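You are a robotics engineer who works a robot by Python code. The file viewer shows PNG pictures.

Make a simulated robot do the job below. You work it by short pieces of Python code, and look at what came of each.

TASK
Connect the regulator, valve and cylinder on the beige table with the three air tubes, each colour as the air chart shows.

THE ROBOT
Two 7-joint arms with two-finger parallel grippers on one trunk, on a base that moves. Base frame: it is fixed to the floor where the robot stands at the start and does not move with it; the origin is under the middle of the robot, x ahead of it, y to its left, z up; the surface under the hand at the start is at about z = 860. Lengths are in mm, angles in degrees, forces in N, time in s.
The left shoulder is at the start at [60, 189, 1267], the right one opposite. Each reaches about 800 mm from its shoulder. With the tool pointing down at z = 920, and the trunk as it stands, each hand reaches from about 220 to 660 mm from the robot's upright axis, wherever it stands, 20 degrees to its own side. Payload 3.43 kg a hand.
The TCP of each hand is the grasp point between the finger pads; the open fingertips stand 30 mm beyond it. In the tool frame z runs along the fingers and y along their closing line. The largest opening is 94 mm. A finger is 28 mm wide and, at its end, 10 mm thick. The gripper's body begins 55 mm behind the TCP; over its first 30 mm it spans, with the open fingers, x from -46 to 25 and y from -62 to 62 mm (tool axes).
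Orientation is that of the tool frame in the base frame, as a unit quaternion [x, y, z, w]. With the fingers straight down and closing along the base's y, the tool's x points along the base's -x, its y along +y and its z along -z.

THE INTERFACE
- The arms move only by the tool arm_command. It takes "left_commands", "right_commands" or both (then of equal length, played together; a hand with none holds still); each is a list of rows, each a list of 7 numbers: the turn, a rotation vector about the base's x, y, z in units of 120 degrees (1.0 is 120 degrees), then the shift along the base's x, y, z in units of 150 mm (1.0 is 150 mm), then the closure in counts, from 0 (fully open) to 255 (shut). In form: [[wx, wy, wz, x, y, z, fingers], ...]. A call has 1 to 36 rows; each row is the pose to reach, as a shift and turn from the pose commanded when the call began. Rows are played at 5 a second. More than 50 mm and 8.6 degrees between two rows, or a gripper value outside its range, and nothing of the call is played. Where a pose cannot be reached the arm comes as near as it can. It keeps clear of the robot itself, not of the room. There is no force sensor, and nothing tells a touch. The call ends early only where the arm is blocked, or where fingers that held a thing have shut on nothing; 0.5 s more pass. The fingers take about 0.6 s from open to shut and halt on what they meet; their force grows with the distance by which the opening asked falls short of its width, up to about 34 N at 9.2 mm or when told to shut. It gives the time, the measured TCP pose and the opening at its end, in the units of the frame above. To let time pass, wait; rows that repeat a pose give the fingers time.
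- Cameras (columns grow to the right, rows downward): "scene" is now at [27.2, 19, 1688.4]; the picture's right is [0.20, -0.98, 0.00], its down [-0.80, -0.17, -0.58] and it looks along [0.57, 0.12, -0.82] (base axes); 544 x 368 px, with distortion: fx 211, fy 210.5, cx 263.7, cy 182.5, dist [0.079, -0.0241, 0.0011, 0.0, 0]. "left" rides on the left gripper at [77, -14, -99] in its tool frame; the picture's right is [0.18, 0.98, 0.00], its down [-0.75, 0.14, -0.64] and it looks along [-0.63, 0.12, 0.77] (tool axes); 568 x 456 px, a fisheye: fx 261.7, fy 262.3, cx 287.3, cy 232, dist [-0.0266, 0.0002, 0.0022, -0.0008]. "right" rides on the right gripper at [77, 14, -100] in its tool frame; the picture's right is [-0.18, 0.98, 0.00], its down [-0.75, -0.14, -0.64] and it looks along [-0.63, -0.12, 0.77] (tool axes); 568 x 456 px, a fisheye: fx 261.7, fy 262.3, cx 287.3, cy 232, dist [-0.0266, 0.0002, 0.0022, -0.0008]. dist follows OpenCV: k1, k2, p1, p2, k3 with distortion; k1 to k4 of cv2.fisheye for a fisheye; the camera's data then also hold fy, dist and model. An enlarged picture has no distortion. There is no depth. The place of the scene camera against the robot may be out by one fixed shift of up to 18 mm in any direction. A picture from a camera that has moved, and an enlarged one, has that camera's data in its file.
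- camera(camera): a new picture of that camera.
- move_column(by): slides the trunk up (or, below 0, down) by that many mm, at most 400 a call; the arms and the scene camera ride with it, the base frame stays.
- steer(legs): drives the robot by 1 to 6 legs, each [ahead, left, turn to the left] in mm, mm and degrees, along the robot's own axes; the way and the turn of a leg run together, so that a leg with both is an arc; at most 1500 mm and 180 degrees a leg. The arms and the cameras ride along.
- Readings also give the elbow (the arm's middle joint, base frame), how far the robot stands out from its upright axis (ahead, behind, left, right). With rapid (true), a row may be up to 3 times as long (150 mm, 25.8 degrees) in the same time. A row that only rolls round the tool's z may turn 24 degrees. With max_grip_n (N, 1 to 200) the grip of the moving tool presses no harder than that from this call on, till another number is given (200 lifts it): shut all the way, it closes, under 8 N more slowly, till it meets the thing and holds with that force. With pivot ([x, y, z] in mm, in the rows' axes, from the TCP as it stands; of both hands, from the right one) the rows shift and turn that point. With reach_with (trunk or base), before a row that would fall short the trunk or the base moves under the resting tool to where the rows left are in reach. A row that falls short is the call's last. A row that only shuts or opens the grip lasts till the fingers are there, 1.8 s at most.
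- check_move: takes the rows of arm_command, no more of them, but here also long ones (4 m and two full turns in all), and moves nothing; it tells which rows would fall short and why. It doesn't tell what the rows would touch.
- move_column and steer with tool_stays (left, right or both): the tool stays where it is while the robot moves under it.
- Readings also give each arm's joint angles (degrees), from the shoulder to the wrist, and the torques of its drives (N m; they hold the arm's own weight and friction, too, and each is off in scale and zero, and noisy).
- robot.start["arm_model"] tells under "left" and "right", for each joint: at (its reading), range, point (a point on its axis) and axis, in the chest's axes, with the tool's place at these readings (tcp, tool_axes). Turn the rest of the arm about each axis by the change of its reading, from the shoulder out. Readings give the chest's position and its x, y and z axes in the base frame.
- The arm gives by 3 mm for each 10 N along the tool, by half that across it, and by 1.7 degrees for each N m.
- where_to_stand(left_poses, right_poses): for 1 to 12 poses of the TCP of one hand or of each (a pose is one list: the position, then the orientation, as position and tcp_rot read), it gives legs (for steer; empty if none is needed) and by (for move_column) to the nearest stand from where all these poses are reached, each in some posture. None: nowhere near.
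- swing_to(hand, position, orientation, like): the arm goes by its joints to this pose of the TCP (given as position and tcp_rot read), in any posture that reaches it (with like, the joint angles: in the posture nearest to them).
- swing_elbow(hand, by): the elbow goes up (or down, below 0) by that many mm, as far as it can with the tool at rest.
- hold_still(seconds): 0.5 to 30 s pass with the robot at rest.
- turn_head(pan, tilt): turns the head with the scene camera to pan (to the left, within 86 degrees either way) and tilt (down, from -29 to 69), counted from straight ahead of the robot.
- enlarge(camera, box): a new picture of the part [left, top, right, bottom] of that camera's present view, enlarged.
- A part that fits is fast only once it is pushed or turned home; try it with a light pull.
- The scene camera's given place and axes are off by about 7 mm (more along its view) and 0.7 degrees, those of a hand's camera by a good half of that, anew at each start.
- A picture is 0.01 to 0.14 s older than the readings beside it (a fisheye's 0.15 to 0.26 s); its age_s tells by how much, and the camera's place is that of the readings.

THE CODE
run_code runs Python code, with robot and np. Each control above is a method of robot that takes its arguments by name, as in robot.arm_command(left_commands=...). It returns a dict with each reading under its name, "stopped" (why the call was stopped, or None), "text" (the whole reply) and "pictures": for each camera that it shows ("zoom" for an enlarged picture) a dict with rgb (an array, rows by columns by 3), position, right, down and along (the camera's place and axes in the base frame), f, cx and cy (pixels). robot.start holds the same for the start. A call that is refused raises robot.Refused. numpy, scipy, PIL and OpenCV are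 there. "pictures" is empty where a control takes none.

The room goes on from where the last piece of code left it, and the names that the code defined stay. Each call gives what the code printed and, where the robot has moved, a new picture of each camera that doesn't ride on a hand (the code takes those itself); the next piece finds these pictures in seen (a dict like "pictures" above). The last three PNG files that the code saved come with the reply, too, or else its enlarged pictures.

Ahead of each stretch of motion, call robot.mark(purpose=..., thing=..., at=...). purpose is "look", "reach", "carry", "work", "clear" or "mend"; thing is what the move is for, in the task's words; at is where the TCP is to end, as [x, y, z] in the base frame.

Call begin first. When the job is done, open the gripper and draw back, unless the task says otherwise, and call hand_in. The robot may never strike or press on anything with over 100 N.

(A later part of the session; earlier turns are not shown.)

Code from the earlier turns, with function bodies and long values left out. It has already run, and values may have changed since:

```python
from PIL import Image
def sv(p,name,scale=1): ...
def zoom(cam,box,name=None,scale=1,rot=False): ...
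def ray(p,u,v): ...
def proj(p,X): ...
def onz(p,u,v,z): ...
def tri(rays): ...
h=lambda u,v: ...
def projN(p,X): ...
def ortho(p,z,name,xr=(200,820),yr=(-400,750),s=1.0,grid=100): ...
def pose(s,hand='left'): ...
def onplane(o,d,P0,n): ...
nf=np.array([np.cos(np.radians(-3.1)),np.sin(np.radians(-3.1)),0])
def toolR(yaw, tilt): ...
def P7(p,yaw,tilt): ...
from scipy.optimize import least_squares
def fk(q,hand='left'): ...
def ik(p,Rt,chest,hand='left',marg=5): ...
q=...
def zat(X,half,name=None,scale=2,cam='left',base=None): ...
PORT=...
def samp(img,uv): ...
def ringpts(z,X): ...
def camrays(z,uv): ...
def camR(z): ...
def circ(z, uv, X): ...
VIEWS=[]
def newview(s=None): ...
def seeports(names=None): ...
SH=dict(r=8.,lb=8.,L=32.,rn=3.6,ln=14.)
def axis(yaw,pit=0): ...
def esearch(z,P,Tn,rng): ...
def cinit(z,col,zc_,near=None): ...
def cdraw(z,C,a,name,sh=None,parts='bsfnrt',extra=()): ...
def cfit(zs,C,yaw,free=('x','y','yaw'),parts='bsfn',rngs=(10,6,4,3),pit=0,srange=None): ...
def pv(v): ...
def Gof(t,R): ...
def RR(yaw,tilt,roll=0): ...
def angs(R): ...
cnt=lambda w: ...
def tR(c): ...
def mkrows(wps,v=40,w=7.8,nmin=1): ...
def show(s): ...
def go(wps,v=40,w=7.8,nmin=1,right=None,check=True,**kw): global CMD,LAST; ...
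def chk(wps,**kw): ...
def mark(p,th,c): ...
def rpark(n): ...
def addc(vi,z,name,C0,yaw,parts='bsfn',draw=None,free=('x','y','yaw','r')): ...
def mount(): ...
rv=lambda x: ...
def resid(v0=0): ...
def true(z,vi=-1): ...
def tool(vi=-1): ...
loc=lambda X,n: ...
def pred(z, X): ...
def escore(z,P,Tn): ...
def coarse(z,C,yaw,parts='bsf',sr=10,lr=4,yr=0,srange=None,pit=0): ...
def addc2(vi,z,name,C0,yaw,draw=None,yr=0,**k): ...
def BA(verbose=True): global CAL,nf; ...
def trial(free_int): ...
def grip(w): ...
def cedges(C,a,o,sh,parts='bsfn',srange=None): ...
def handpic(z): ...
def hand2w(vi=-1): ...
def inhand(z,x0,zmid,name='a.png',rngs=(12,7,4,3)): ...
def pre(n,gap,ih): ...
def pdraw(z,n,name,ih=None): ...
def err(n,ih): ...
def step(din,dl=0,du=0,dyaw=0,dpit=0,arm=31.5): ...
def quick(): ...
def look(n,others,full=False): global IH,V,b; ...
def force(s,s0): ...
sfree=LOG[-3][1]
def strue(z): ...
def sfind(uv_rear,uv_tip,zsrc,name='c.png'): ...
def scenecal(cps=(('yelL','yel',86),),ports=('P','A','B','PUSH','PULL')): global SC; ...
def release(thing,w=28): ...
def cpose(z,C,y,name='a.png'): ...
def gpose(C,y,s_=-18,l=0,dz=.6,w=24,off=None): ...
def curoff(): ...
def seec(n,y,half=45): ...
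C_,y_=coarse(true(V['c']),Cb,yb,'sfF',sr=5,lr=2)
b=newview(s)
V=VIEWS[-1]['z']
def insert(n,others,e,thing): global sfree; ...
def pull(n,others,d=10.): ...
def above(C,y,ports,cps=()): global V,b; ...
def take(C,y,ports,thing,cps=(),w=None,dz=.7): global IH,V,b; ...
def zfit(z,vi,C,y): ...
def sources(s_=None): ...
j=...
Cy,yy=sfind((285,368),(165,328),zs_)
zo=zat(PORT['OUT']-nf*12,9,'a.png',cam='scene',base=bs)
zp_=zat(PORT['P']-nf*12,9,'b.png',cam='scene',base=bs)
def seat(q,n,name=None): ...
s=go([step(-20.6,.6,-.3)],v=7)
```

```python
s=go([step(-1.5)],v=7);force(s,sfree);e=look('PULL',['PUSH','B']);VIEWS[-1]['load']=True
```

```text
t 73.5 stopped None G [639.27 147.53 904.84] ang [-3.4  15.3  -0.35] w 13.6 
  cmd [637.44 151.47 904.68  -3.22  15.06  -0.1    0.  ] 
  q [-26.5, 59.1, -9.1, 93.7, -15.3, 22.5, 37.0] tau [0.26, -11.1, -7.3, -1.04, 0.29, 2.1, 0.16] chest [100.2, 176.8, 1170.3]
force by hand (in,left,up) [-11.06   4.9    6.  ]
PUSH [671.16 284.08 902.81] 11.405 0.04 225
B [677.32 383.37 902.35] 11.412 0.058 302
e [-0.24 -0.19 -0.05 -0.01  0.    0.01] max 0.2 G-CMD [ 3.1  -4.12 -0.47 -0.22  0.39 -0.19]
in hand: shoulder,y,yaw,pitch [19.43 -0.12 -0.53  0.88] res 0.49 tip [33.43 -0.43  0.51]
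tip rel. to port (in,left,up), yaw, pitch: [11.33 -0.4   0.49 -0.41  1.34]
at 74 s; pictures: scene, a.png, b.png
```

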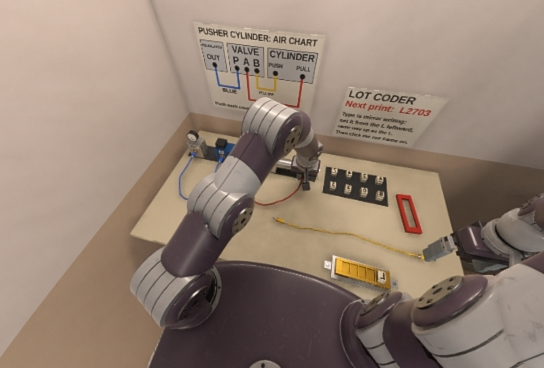

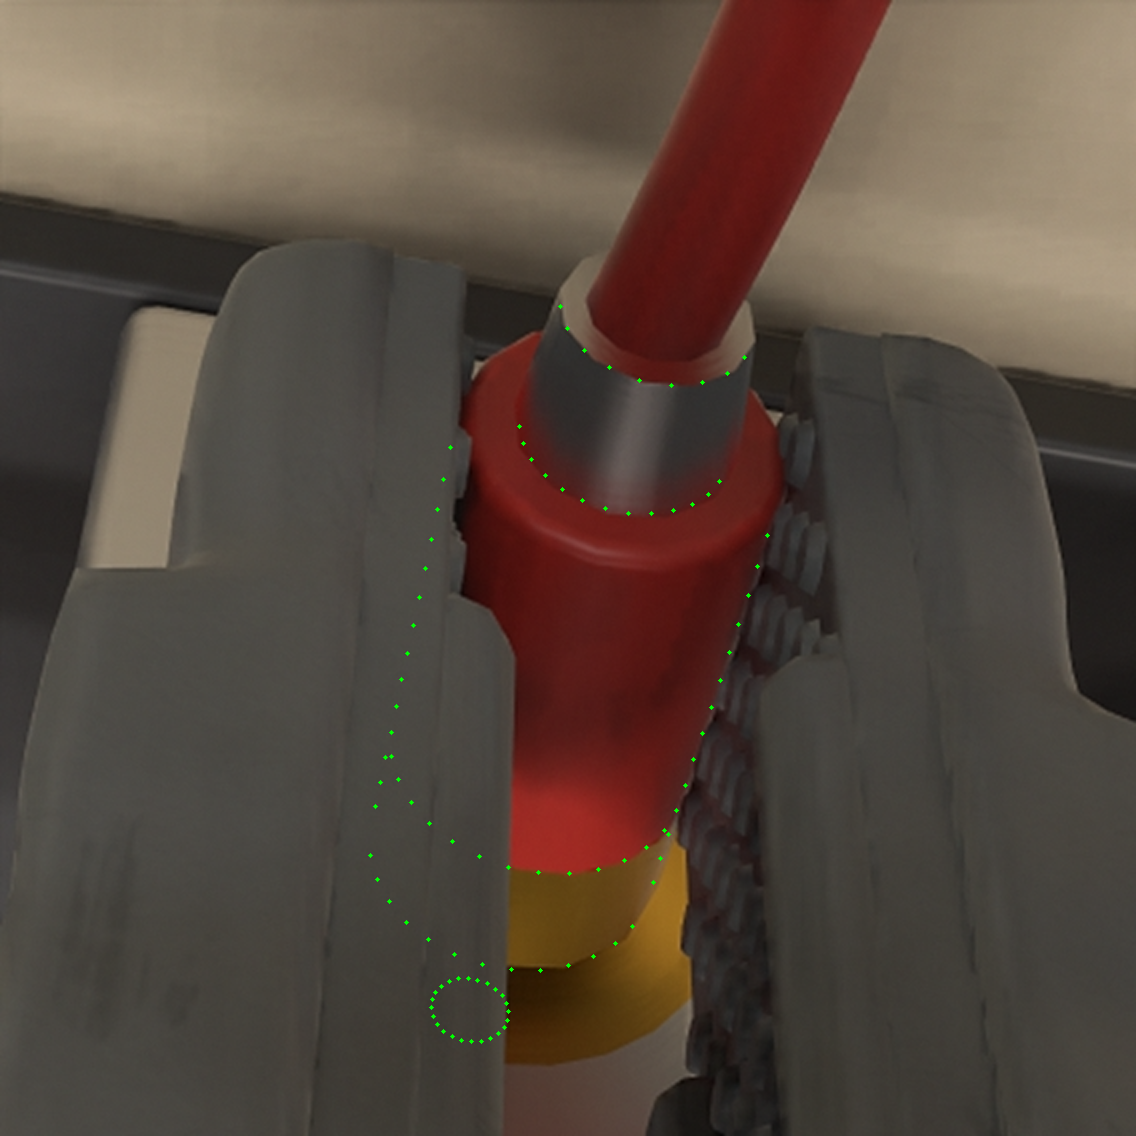

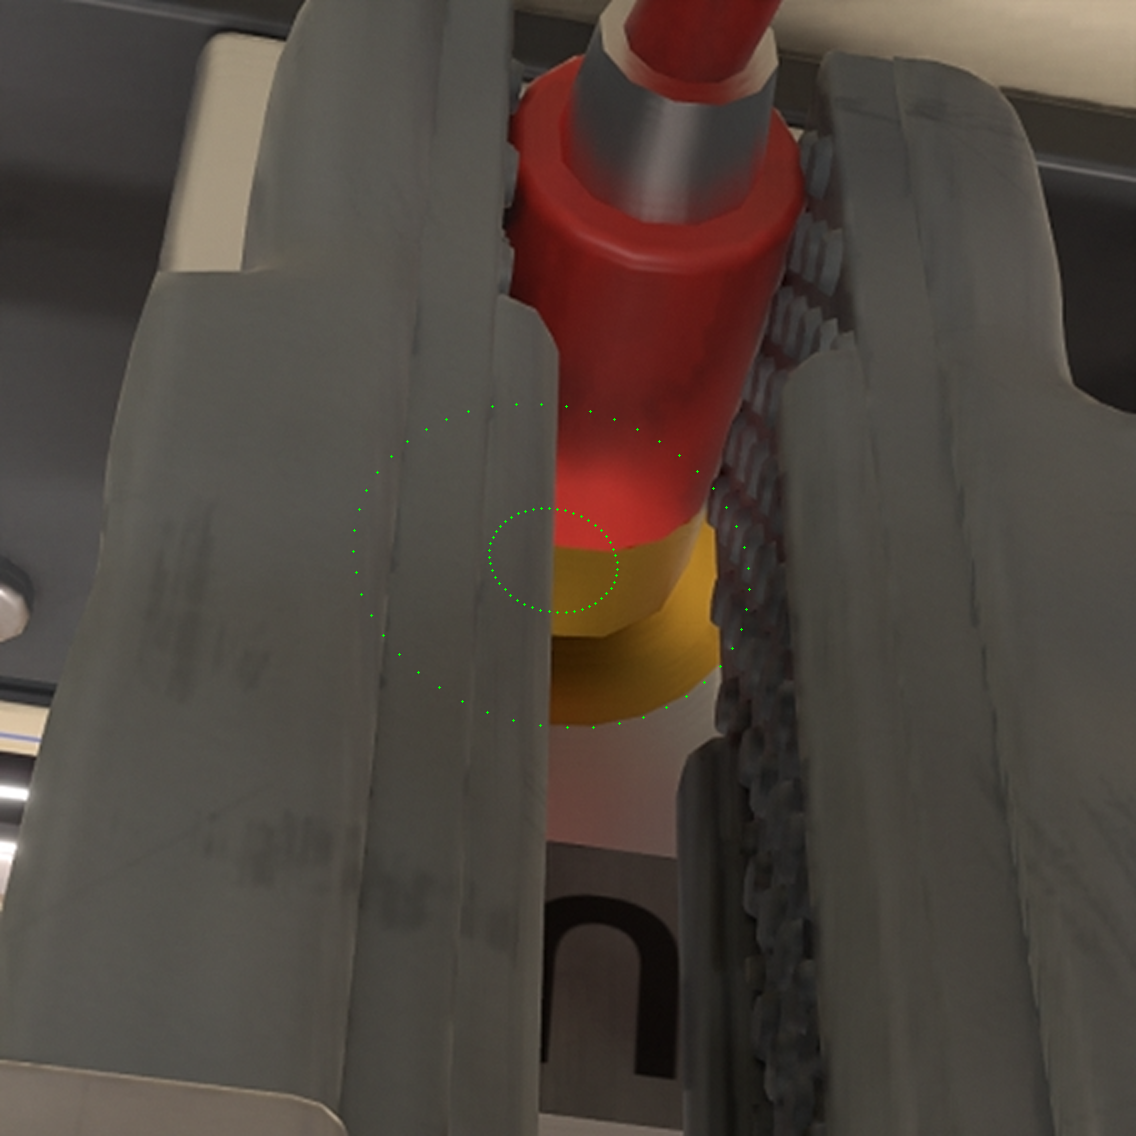

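```python
s=go([step(17.8,-.6,0)],v=5);force(s,sfree);e=look('PULL',['PUSH','B']);VIEWS[-1]['load']=True
Image.open('a.png').save('pushed.png')
mark('work','red air tube at PULL, light pull',step(-12))
s=go([step(-14.3,0,-.3)],v=7);force(s,sfree);e=look('PULL',['PUSH','B']);VIEWS[-1]['load']=True
```

```text
t 74.9 stopped None G [642.71 149.01 904.16] ang [-3.33 13.79  0.17] w 13.6 
  cmd [655.17 149.77 904.68  -3.22  15.06  -0.1    0.  ] 
  q [-26.1, 61.6, -10.0, 89.2, -12.2, 27.0, 33.6] tau [3.74, -15.27, -15.87, -11.67, -1.46, -4.55, 0.07] chest [93.8, 177.3, 1171.1]
force by hand (in,left,up) [23.17  0.34 -2.77]
PUSH [671.33 286.86 901.96] 11.612 0.059 225
B [677.61 388.06 901.32] 11.656 0.088 303
e [ 1.8  -0.28 -0.99 -0.01 -0.   -0.03] max 1.4 G-CMD [-11.47  -2.2   -0.04  -0.02  -1.19   0.26]
in hand: shoulder,y,yaw,pitch [19.39 -0.08 -0.52  0.72] res 0.68 tip [33.38 -0.39  0.42]
tip rel. to port (in,left,up), yaw, pitch: [14.44  0.17 -0.1  -0.2  -0.42]
t 76.0 stopped None G [642.73 146.6  904.22] ang [-3.13 15.18 -0.05] w 13.6 
  cmd [640.9  150.65 904.38  -3.22  15.06  -0.1    0.  ] 
  q [-26.5, 59.9, -9.1, 92.0, -14.9, 23.9, 36.6] tau [-0.72, -11.29, -7.63, -2.54, 0.13, 0.46, 0.11] chest [98.0, 176.0, 1170.4]
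force by hand (in,left,up) [-4.15  0.77  0.97]
PUSH [671.25 285.58 901.68] 11.532 0.035 225
B [677.5  386.16 900.92] 11.543 0.038 303
e [ 0.98 -0.19  0.02  0.01 -0.01 -0.02] max 0.8 G-CMD [ 1.69 -4.03  0.75 -0.01  0.13 -0.04]
in hand: shoulder,y,yaw,pitch [19.41 -0.09 -0.55  0.78] res 0.52 tip [33.41 -0.41  0.46]
tip rel. to port (in,left,up), yaw, pitch: [13.4  -0.86  1.2  -0.23  0.98]
at 76 s; pictures: scene, pushed.png, a.png, b.png
```

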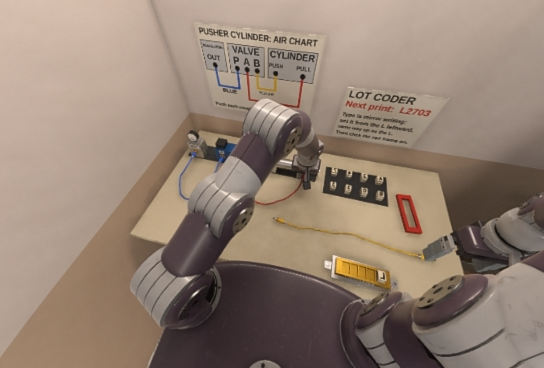

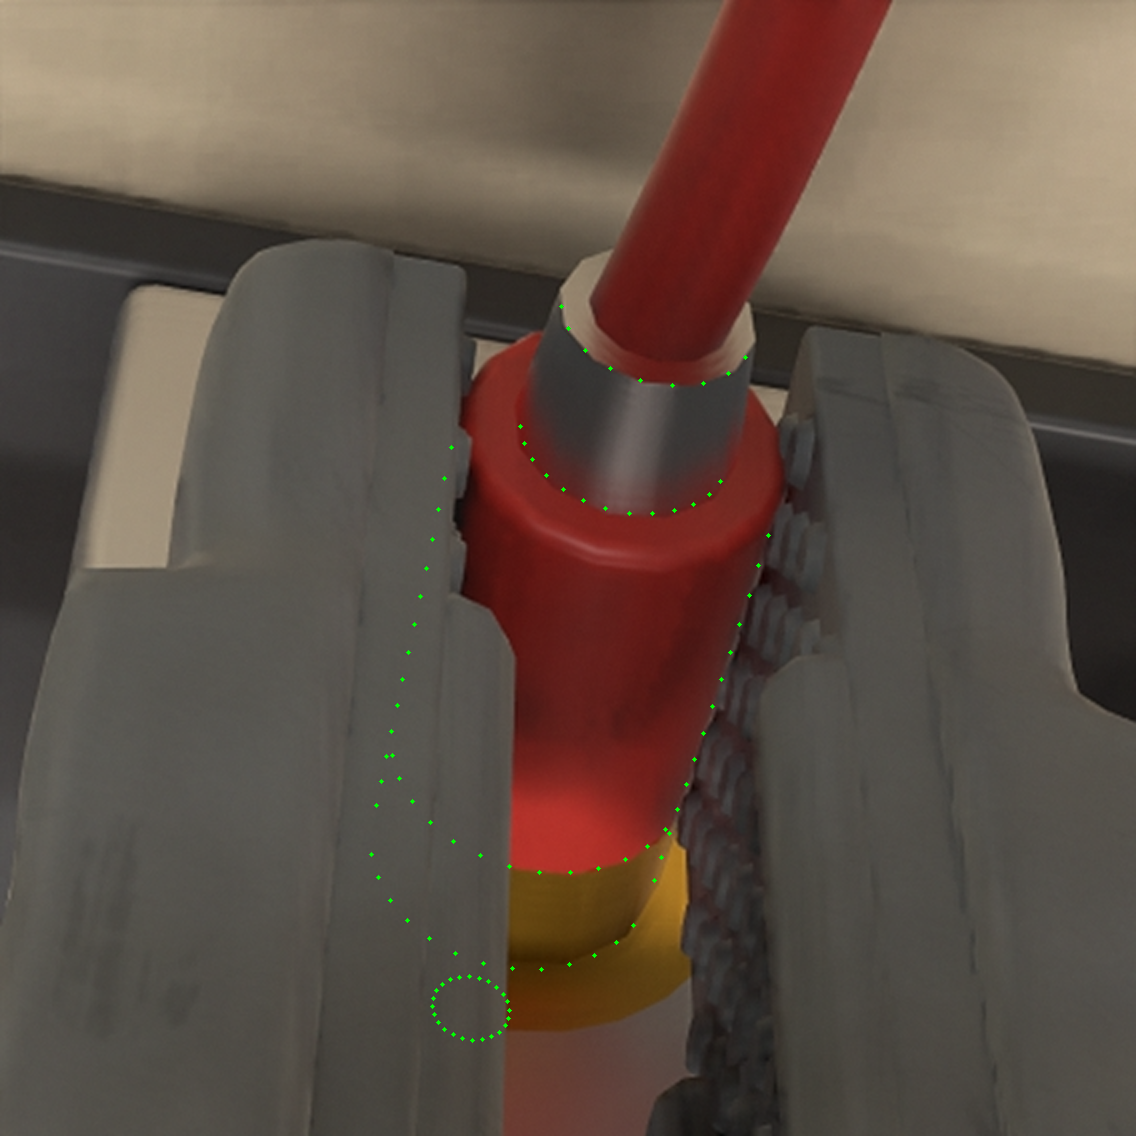

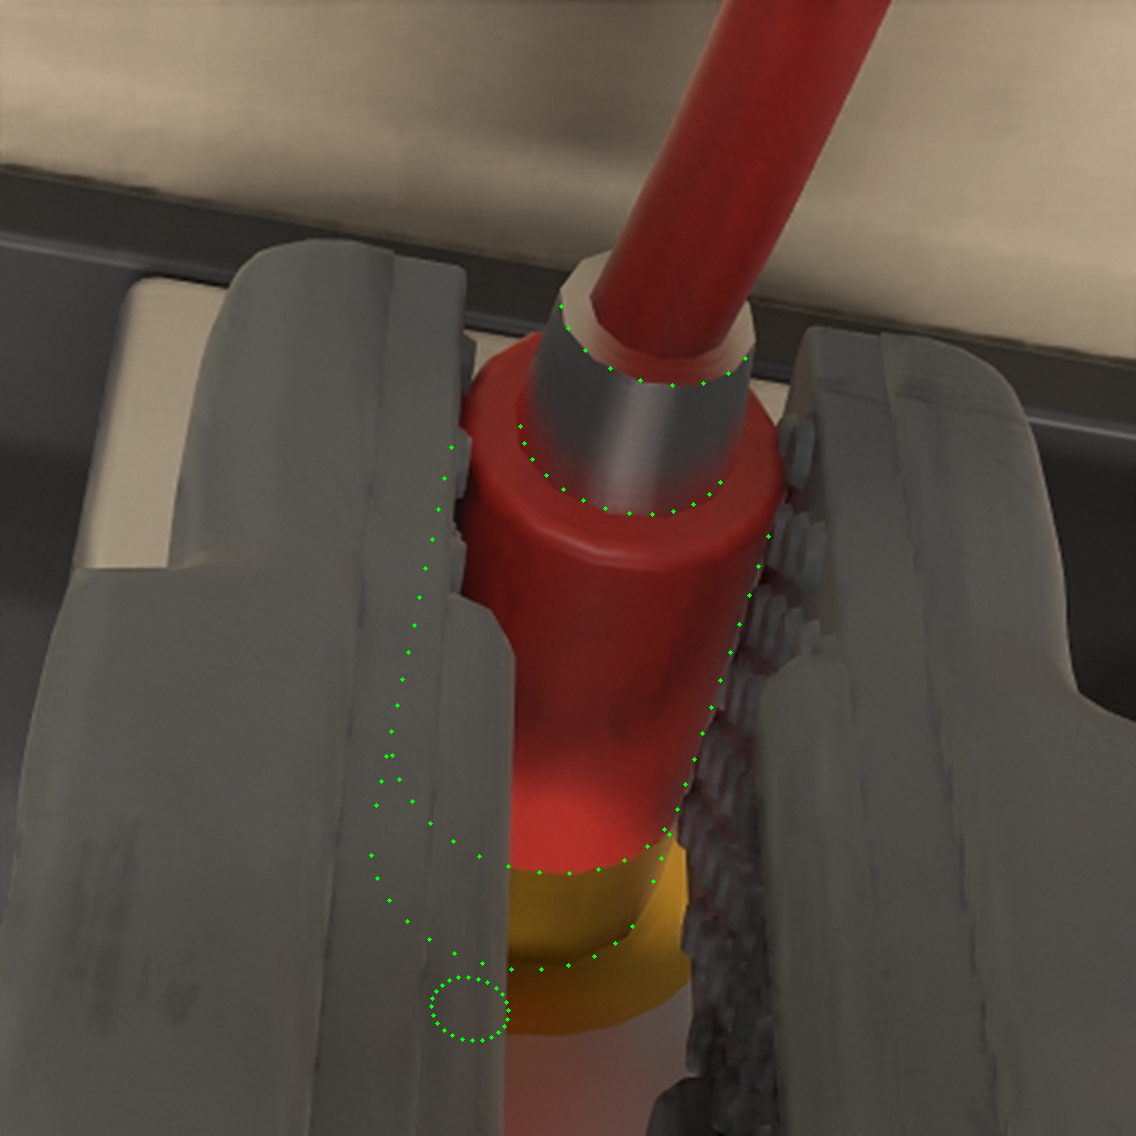

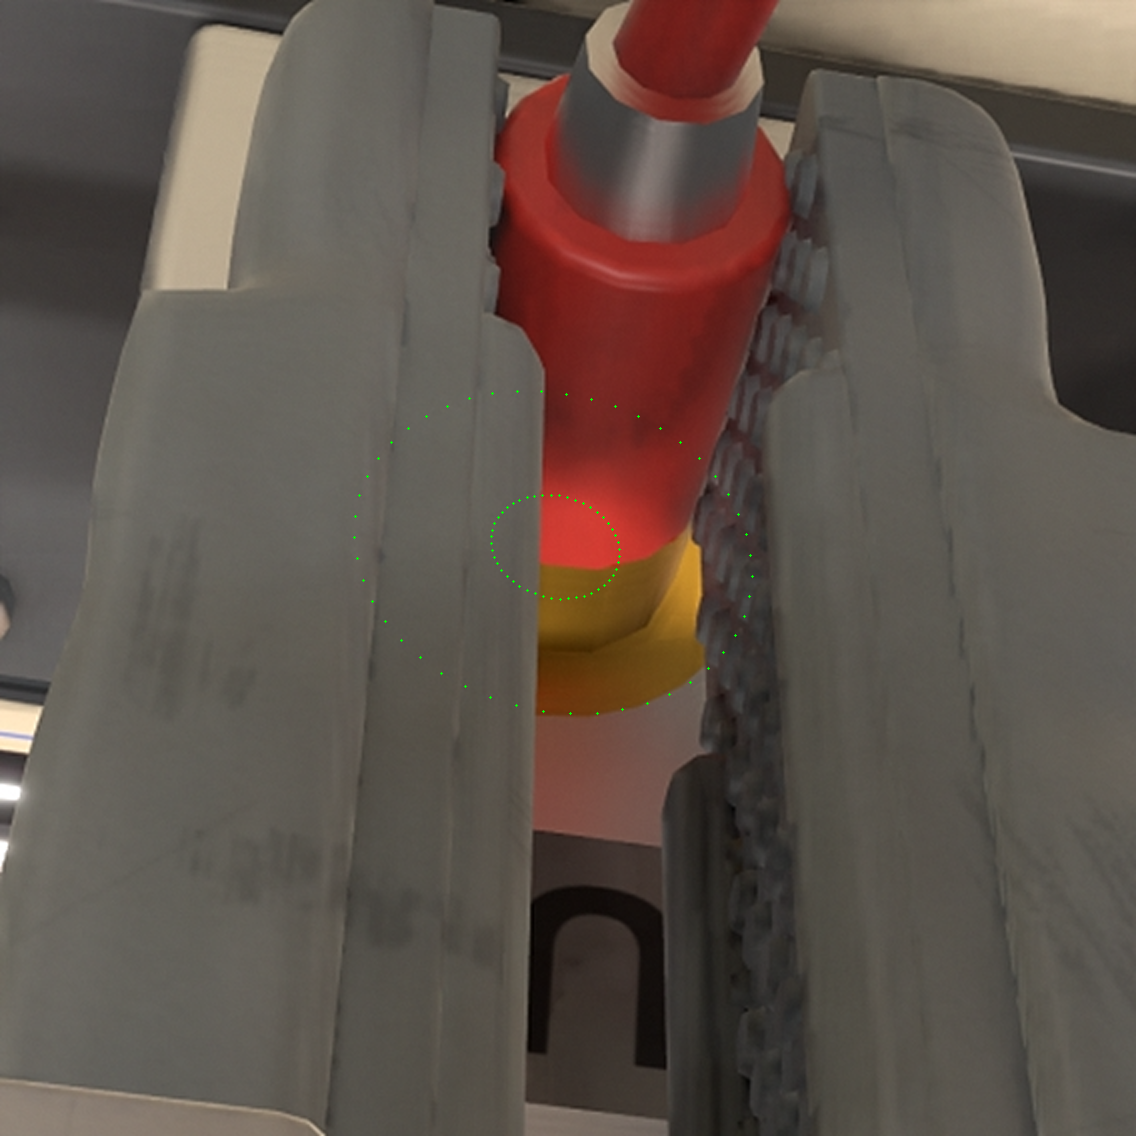

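```python
release('red air tube at PULL')
up=step(-12,0,32);up[6]=28
off=np.array([0,-4.5,2.2,0,-.2,0])
E=gpose(Cy,yy,-19,0,32,31,off)
W=[up,[540,175,945,35,15,0,31],E];chk(W)
mark('reach','yellow air tube, first coupling',E)
s=go(W)
Cy,yy=above(Cy,yy,['PUSH','B']);print(zfit(V['c'],-1,Cy,yy),sources())
```

```text
t 76.5 stopped None G [639.12 147.25 905.47] ang [-3.26 14.72 -0.16] w 27.8 
  cmd [640.9  150.65 904.38  -3.22  15.06  -0.1   28.  ] 
  q [-26.5, 59.8, -9.1, 92.0, -14.3, 24.2, 36.2] tau [-0.19, -11.5, -9.3, -4.12, 0.03, -0.22, -0.02] chest [96.3, 177.7, 1169.6]
14 every row is in reach
t 79.8 stopped None G [452.82 204.63 897.62] ang [79.53 15.17  0.08] w 31.1 
  cmd [453.17 207.41 896.93  79.27  15.2    0.    31.  ] 
  q [-37.4, 42.3, 4.7, 116.0, -30.3, 27.4, 145.4] tau [-0.11, -9.77, -7.09, -1.76, -0.16, 0.16, 0.0] chest [96.3, 177.6, 1169.6]
PUSH [671.35 287.12 902.69] 11.514 0.037 309
B not seen
e [ 1.83 -0.68  0.65  0.   -0.02 -0.03] max 1.4 G-CMD [ 0.09 -4.4   1.85  0.17 -0.1   0.19]
coupling [456.88 218.81 867.13] 79.64 res 0.53 pitch if free 0.13
(np.float64(0.44), np.float64(2.67), np.float64(-1.79)) (array([452.82, 204.63, 897.62]), array([450.8 , 205.1 , 898.35]))
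at 80 s; pictures: scene, l.png, a.png
```

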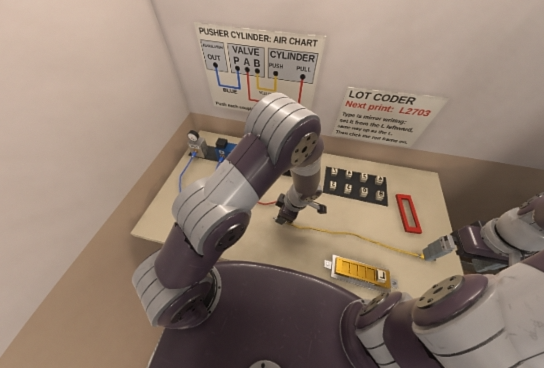

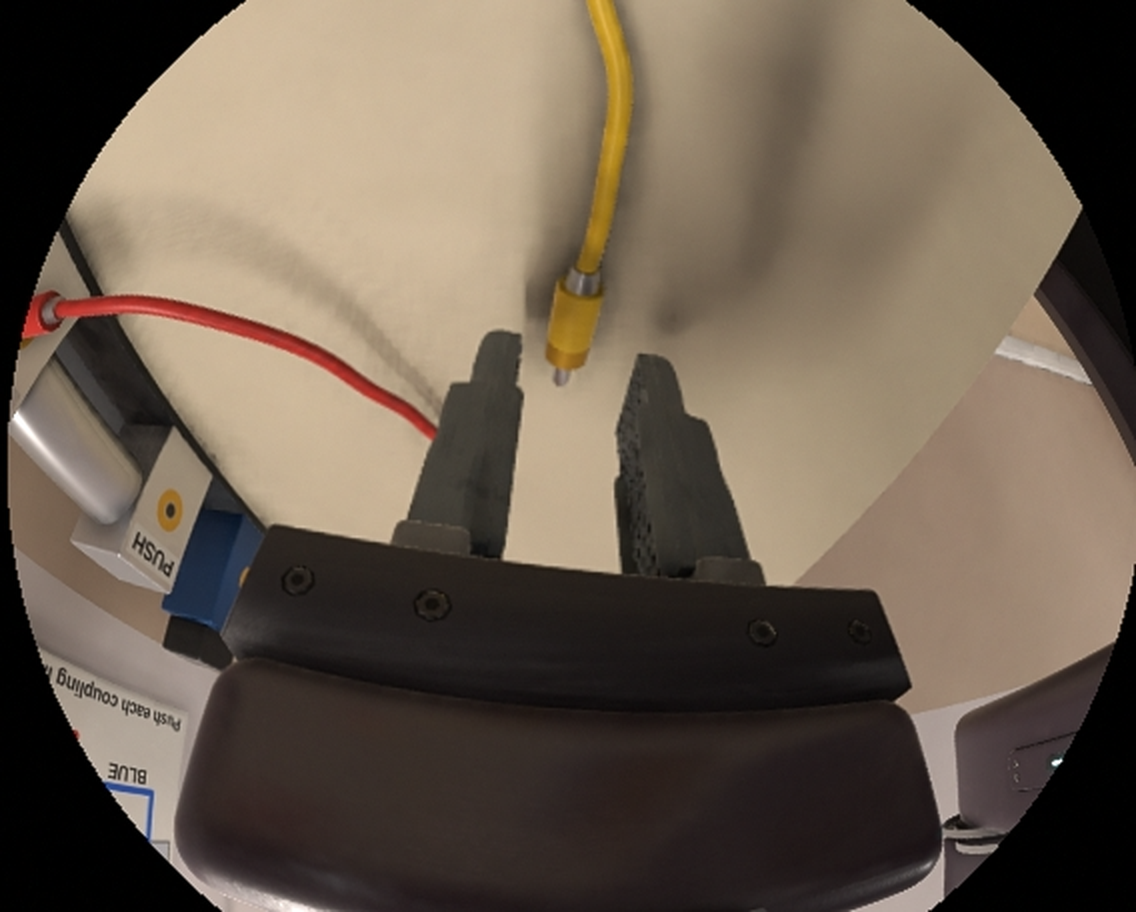

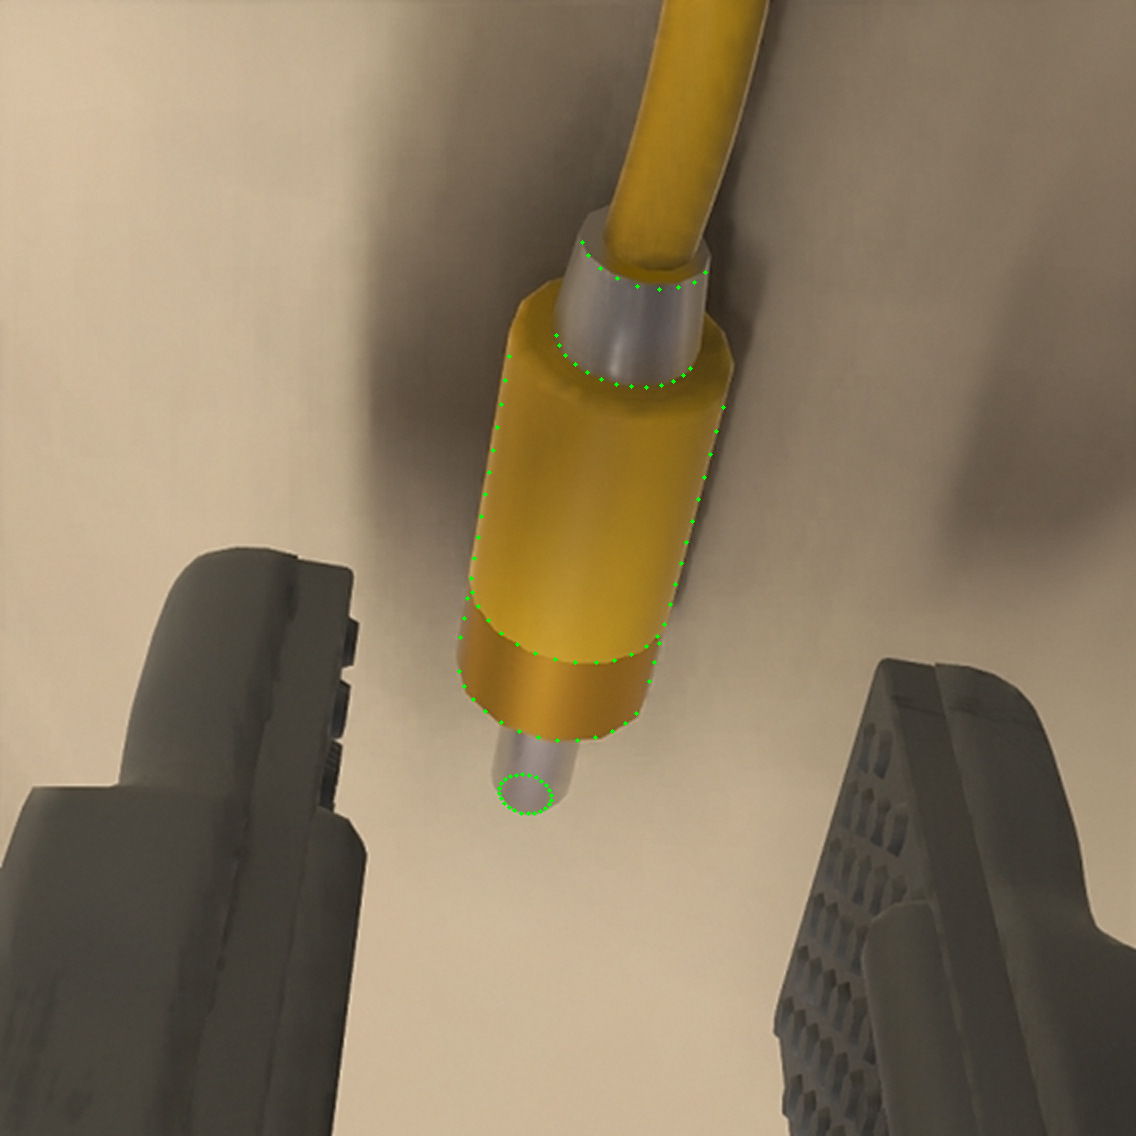

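```python
take(Cy,yy,['PUSH'],'yellow air tube, first coupling',dz=.8)
j=len(VIEWS)-2;q=true(VIEWS[j]['z']['c'],j);C_,y_=coarse(q,Cy,yy,'bsfF',sr=4,lr=2);print(zfit(VIEWS[j]['z']['c'],j,C_,y_),sources())
```

```text
t 80.7 stopped None G [451.73 203.72 867.02] ang [79.37 15.17  0.11] w 31.0 
  cmd [453.49 205.21 866.08  79.47  15.1   -0.19  31.  ] 
  q [-37.6, 46.5, 7.0, 113.0, -34.0, 24.5, 149.8] tau [-0.31, -8.4, -5.86, -1.37, 0.09, -0.15, -0.06] chest [96.3, 177.5, 1169.7]
PUSH [671.19 284.6  898.91] 11.41 0.039 302
e [ 0.44  0.5   4.53  0.06 -0.07  0.  ] max 3.5 G-CMD [-1.43 -2.81  6.42 -0.16  0.24  0.39]
coupling [456.15 219.12 867.13] 79.36 res 0.47 pitch if free 0.07
shoulder in hand [17.16 -0.93 -5.47]
Traceback (most recent call last):
  File "code56", line 2, in <module>
    take(Cy,yy,['PUSH'],'yellow air tube, first coupling',dz=.8)
    ~~~~^^^^^^^^^^^^^^^^^^^^^^^^^^^^^^^^^^^^^^^^^^^^^^^^^^^^^^^^
  File "code39", line 6, in take
    assert abs(rel[2])<4 and abs(rel[0]-18)<6 and abs(rel[1])<4
           ^^^^^^^^^^^^^^^^^^^^^^^^^^^^^^^^^^^^^^^^^^^^^^^^^^^^
AssertionError
at 81 s; pictures: scene, l.png, a.png
```

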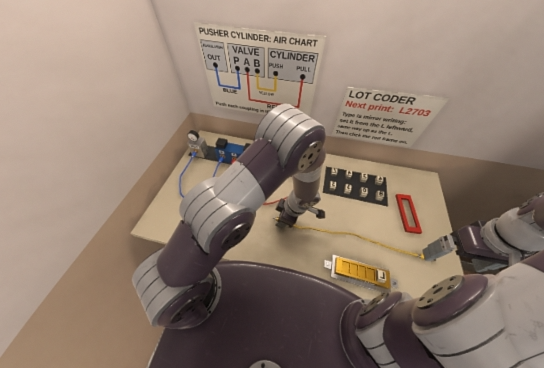

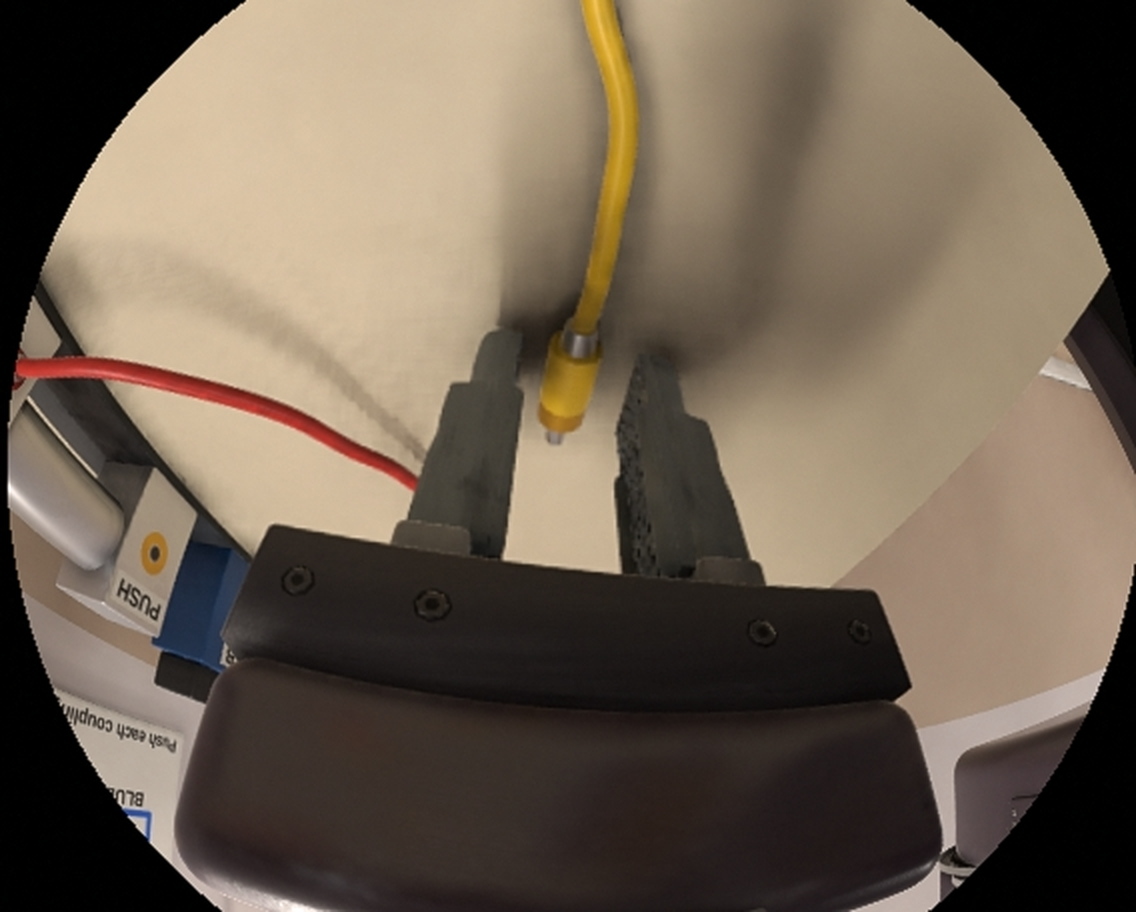

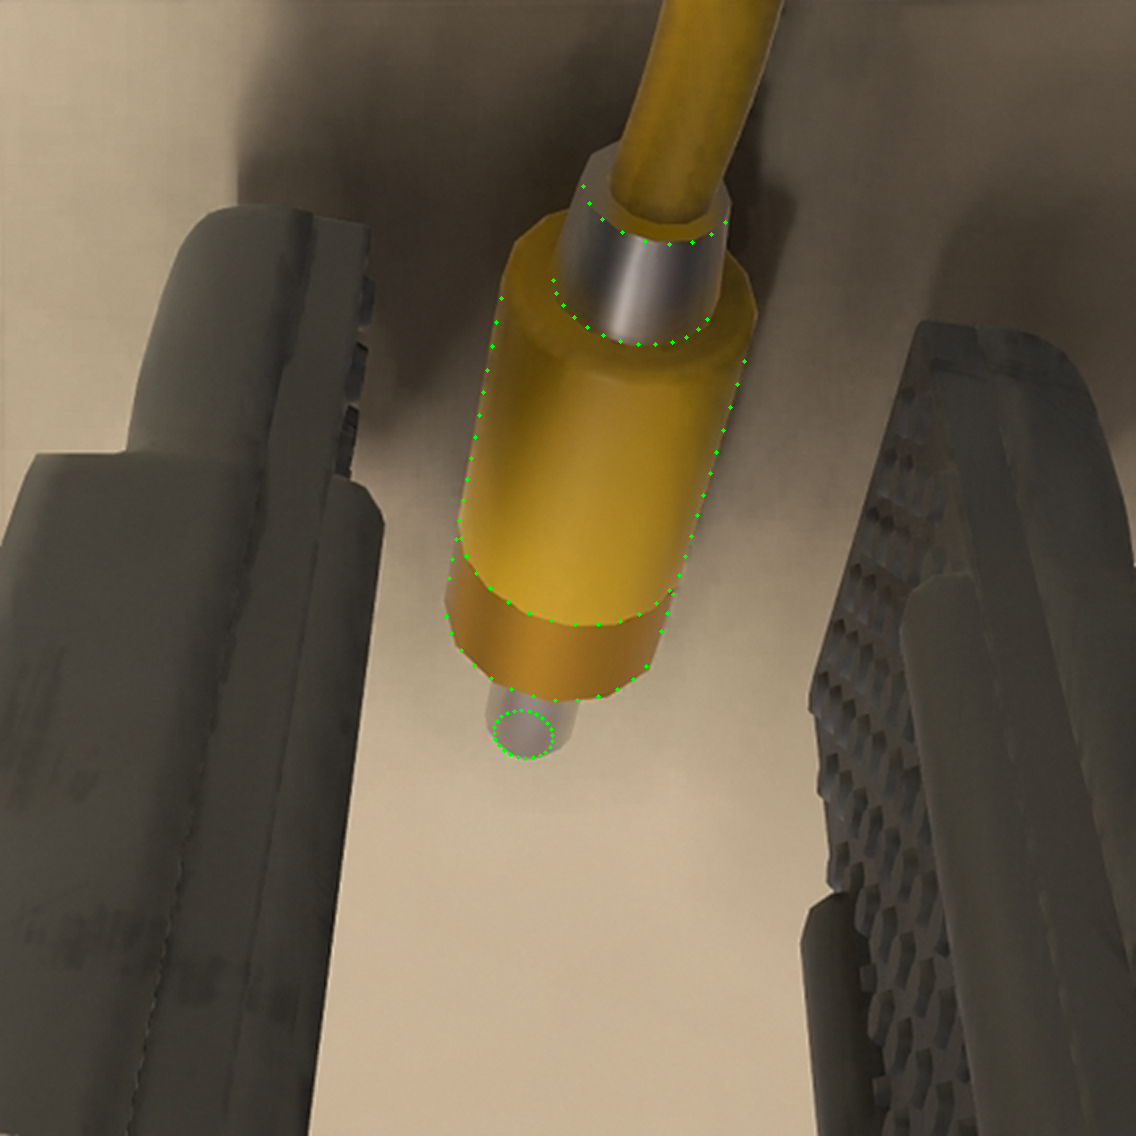

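```python
import time
print(b['age_s'],V['c']['age_s']);time.sleep(.5)
C2,y2=above(Cy,yy,['PUSH']);G,Rh=hand2w();rel=Rh.T@(C2-G);print(b['age_s'],'shoulder in hand',rel,zfit(V['c'],-1,C2,y2),sources())
```

```text
0.207 0.207
PUSH [671.19 284.6  898.91] 11.409 0.037 302
e [ 0.43  0.49  4.53  0.06 -0.07  0.  ] max 3.5 G-CMD [-1.43 -2.82  6.42 -0.16  0.24  0.39]
coupling [456.15 219.12 867.13] 79.37 res 0.47 pitch if free 0.08
0.207 shoulder in hand [17.16 -0.93 -5.47] (np.float64(0.27), np.float64(1.22), np.float64(-0.78)) (array([451.73, 203.72, 867.02]), array([451.07, 203.38, 867.63]))
at 81 s; pictures: l.png, a.png
```

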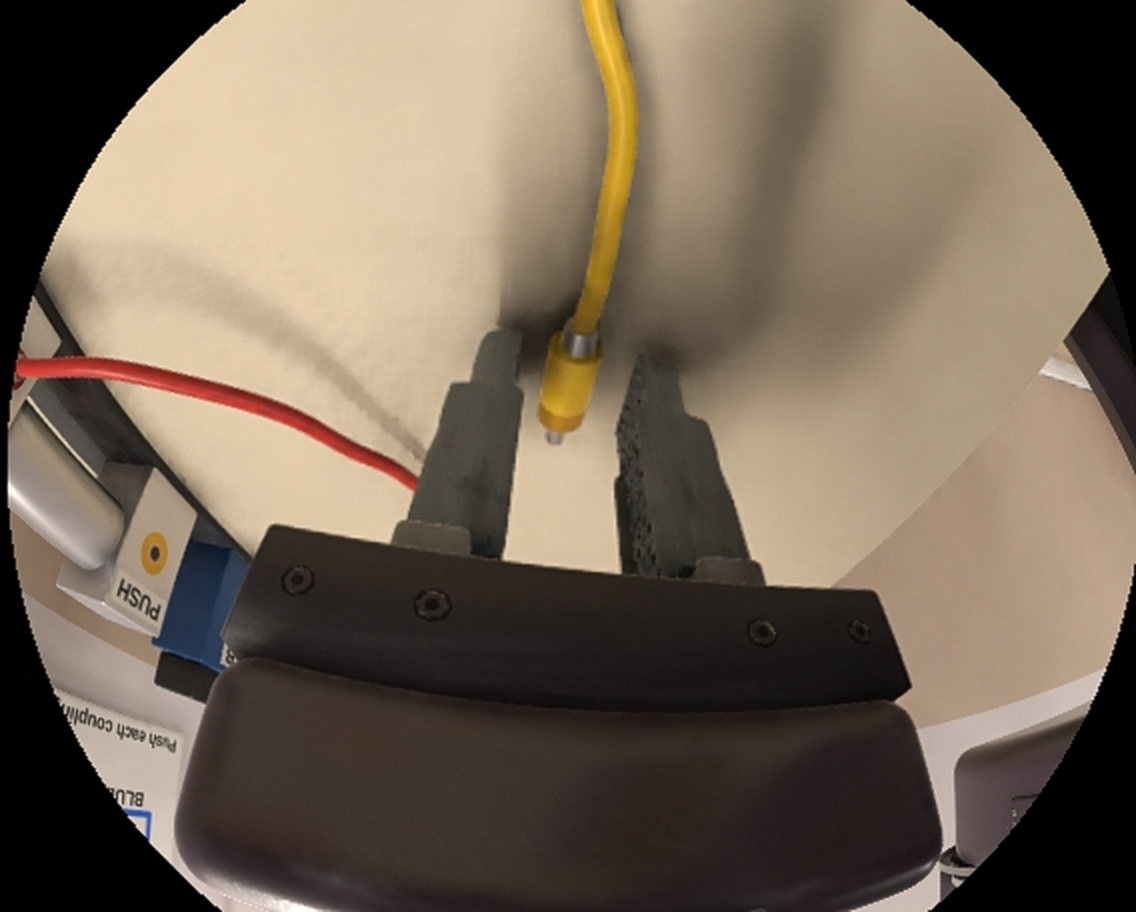

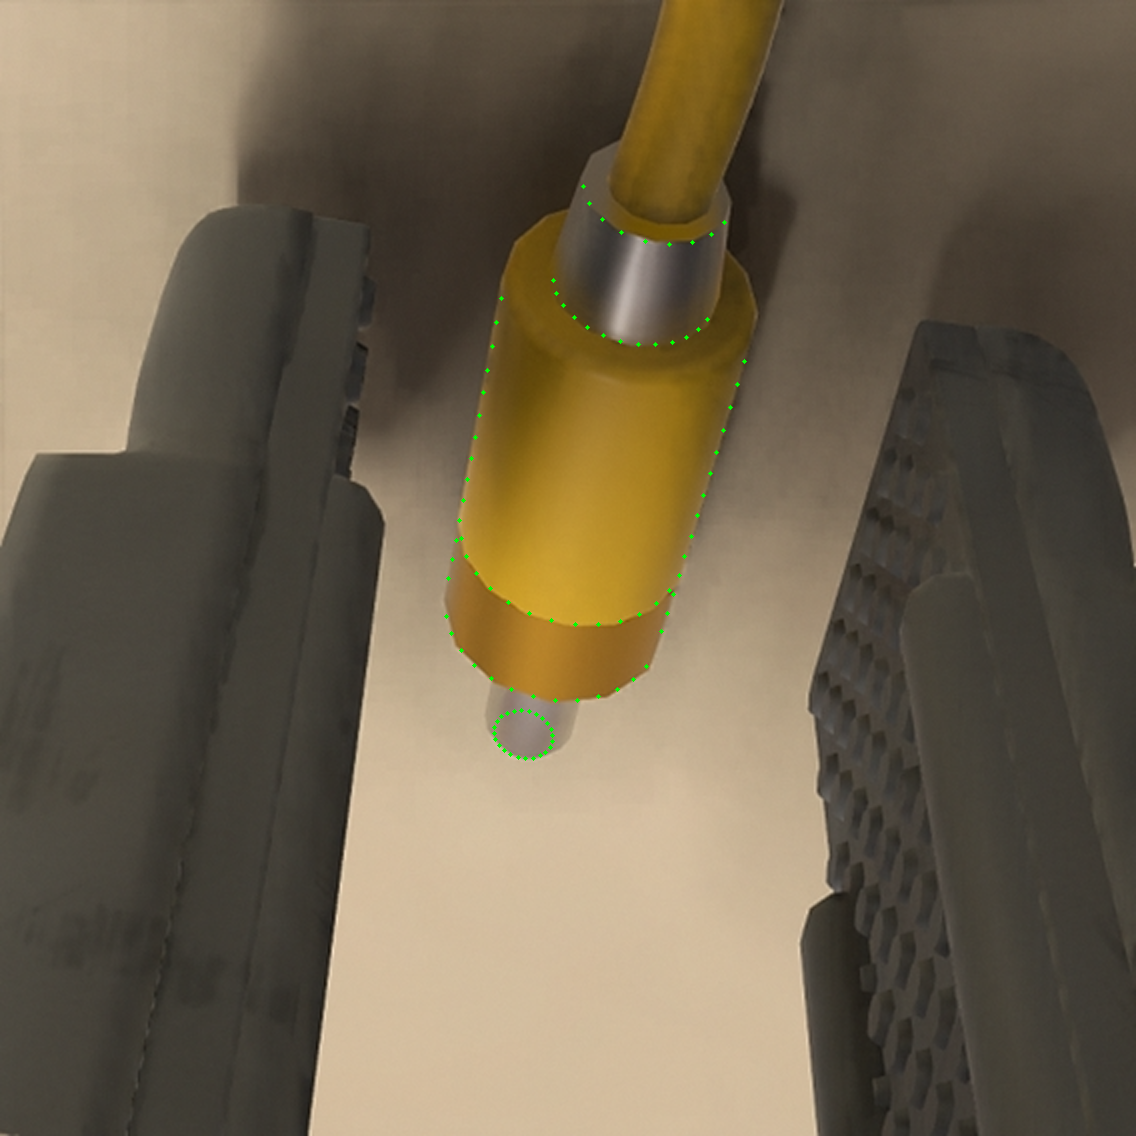

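```python
LAST=robot.hold_still(seconds=.5)
C2,y2=above(Cy,yy,['PUSH']);G,Rh=hand2w();rel=Rh.T@(C2-G);zf_=zfit(V['c'],-1,C2,y2);print('shoulder in hand',rel,zf_,sources())
```

```text
PUSH [671.21 284.85 904.26] 11.413 0.032 302
e [ 0.22  0.15 -0.18 -0.    0.   -0.  ] max 0.2 G-CMD [-1.84 -3.22  1.53 -0.15  0.11  0.3 ]
coupling [456.19 219.58 867.13] 79.27 res 0.27 pitch if free 0.46
shoulder in hand [18.13 -1.2  -0.55] (np.float64(0.79), np.float64(0.61), np.float64(0.03)) (array([451.53, 203.72, 867.02]), array([450.55, 203.06, 867.52]))
at 81 s; pictures: scene, l.png, a.png
```

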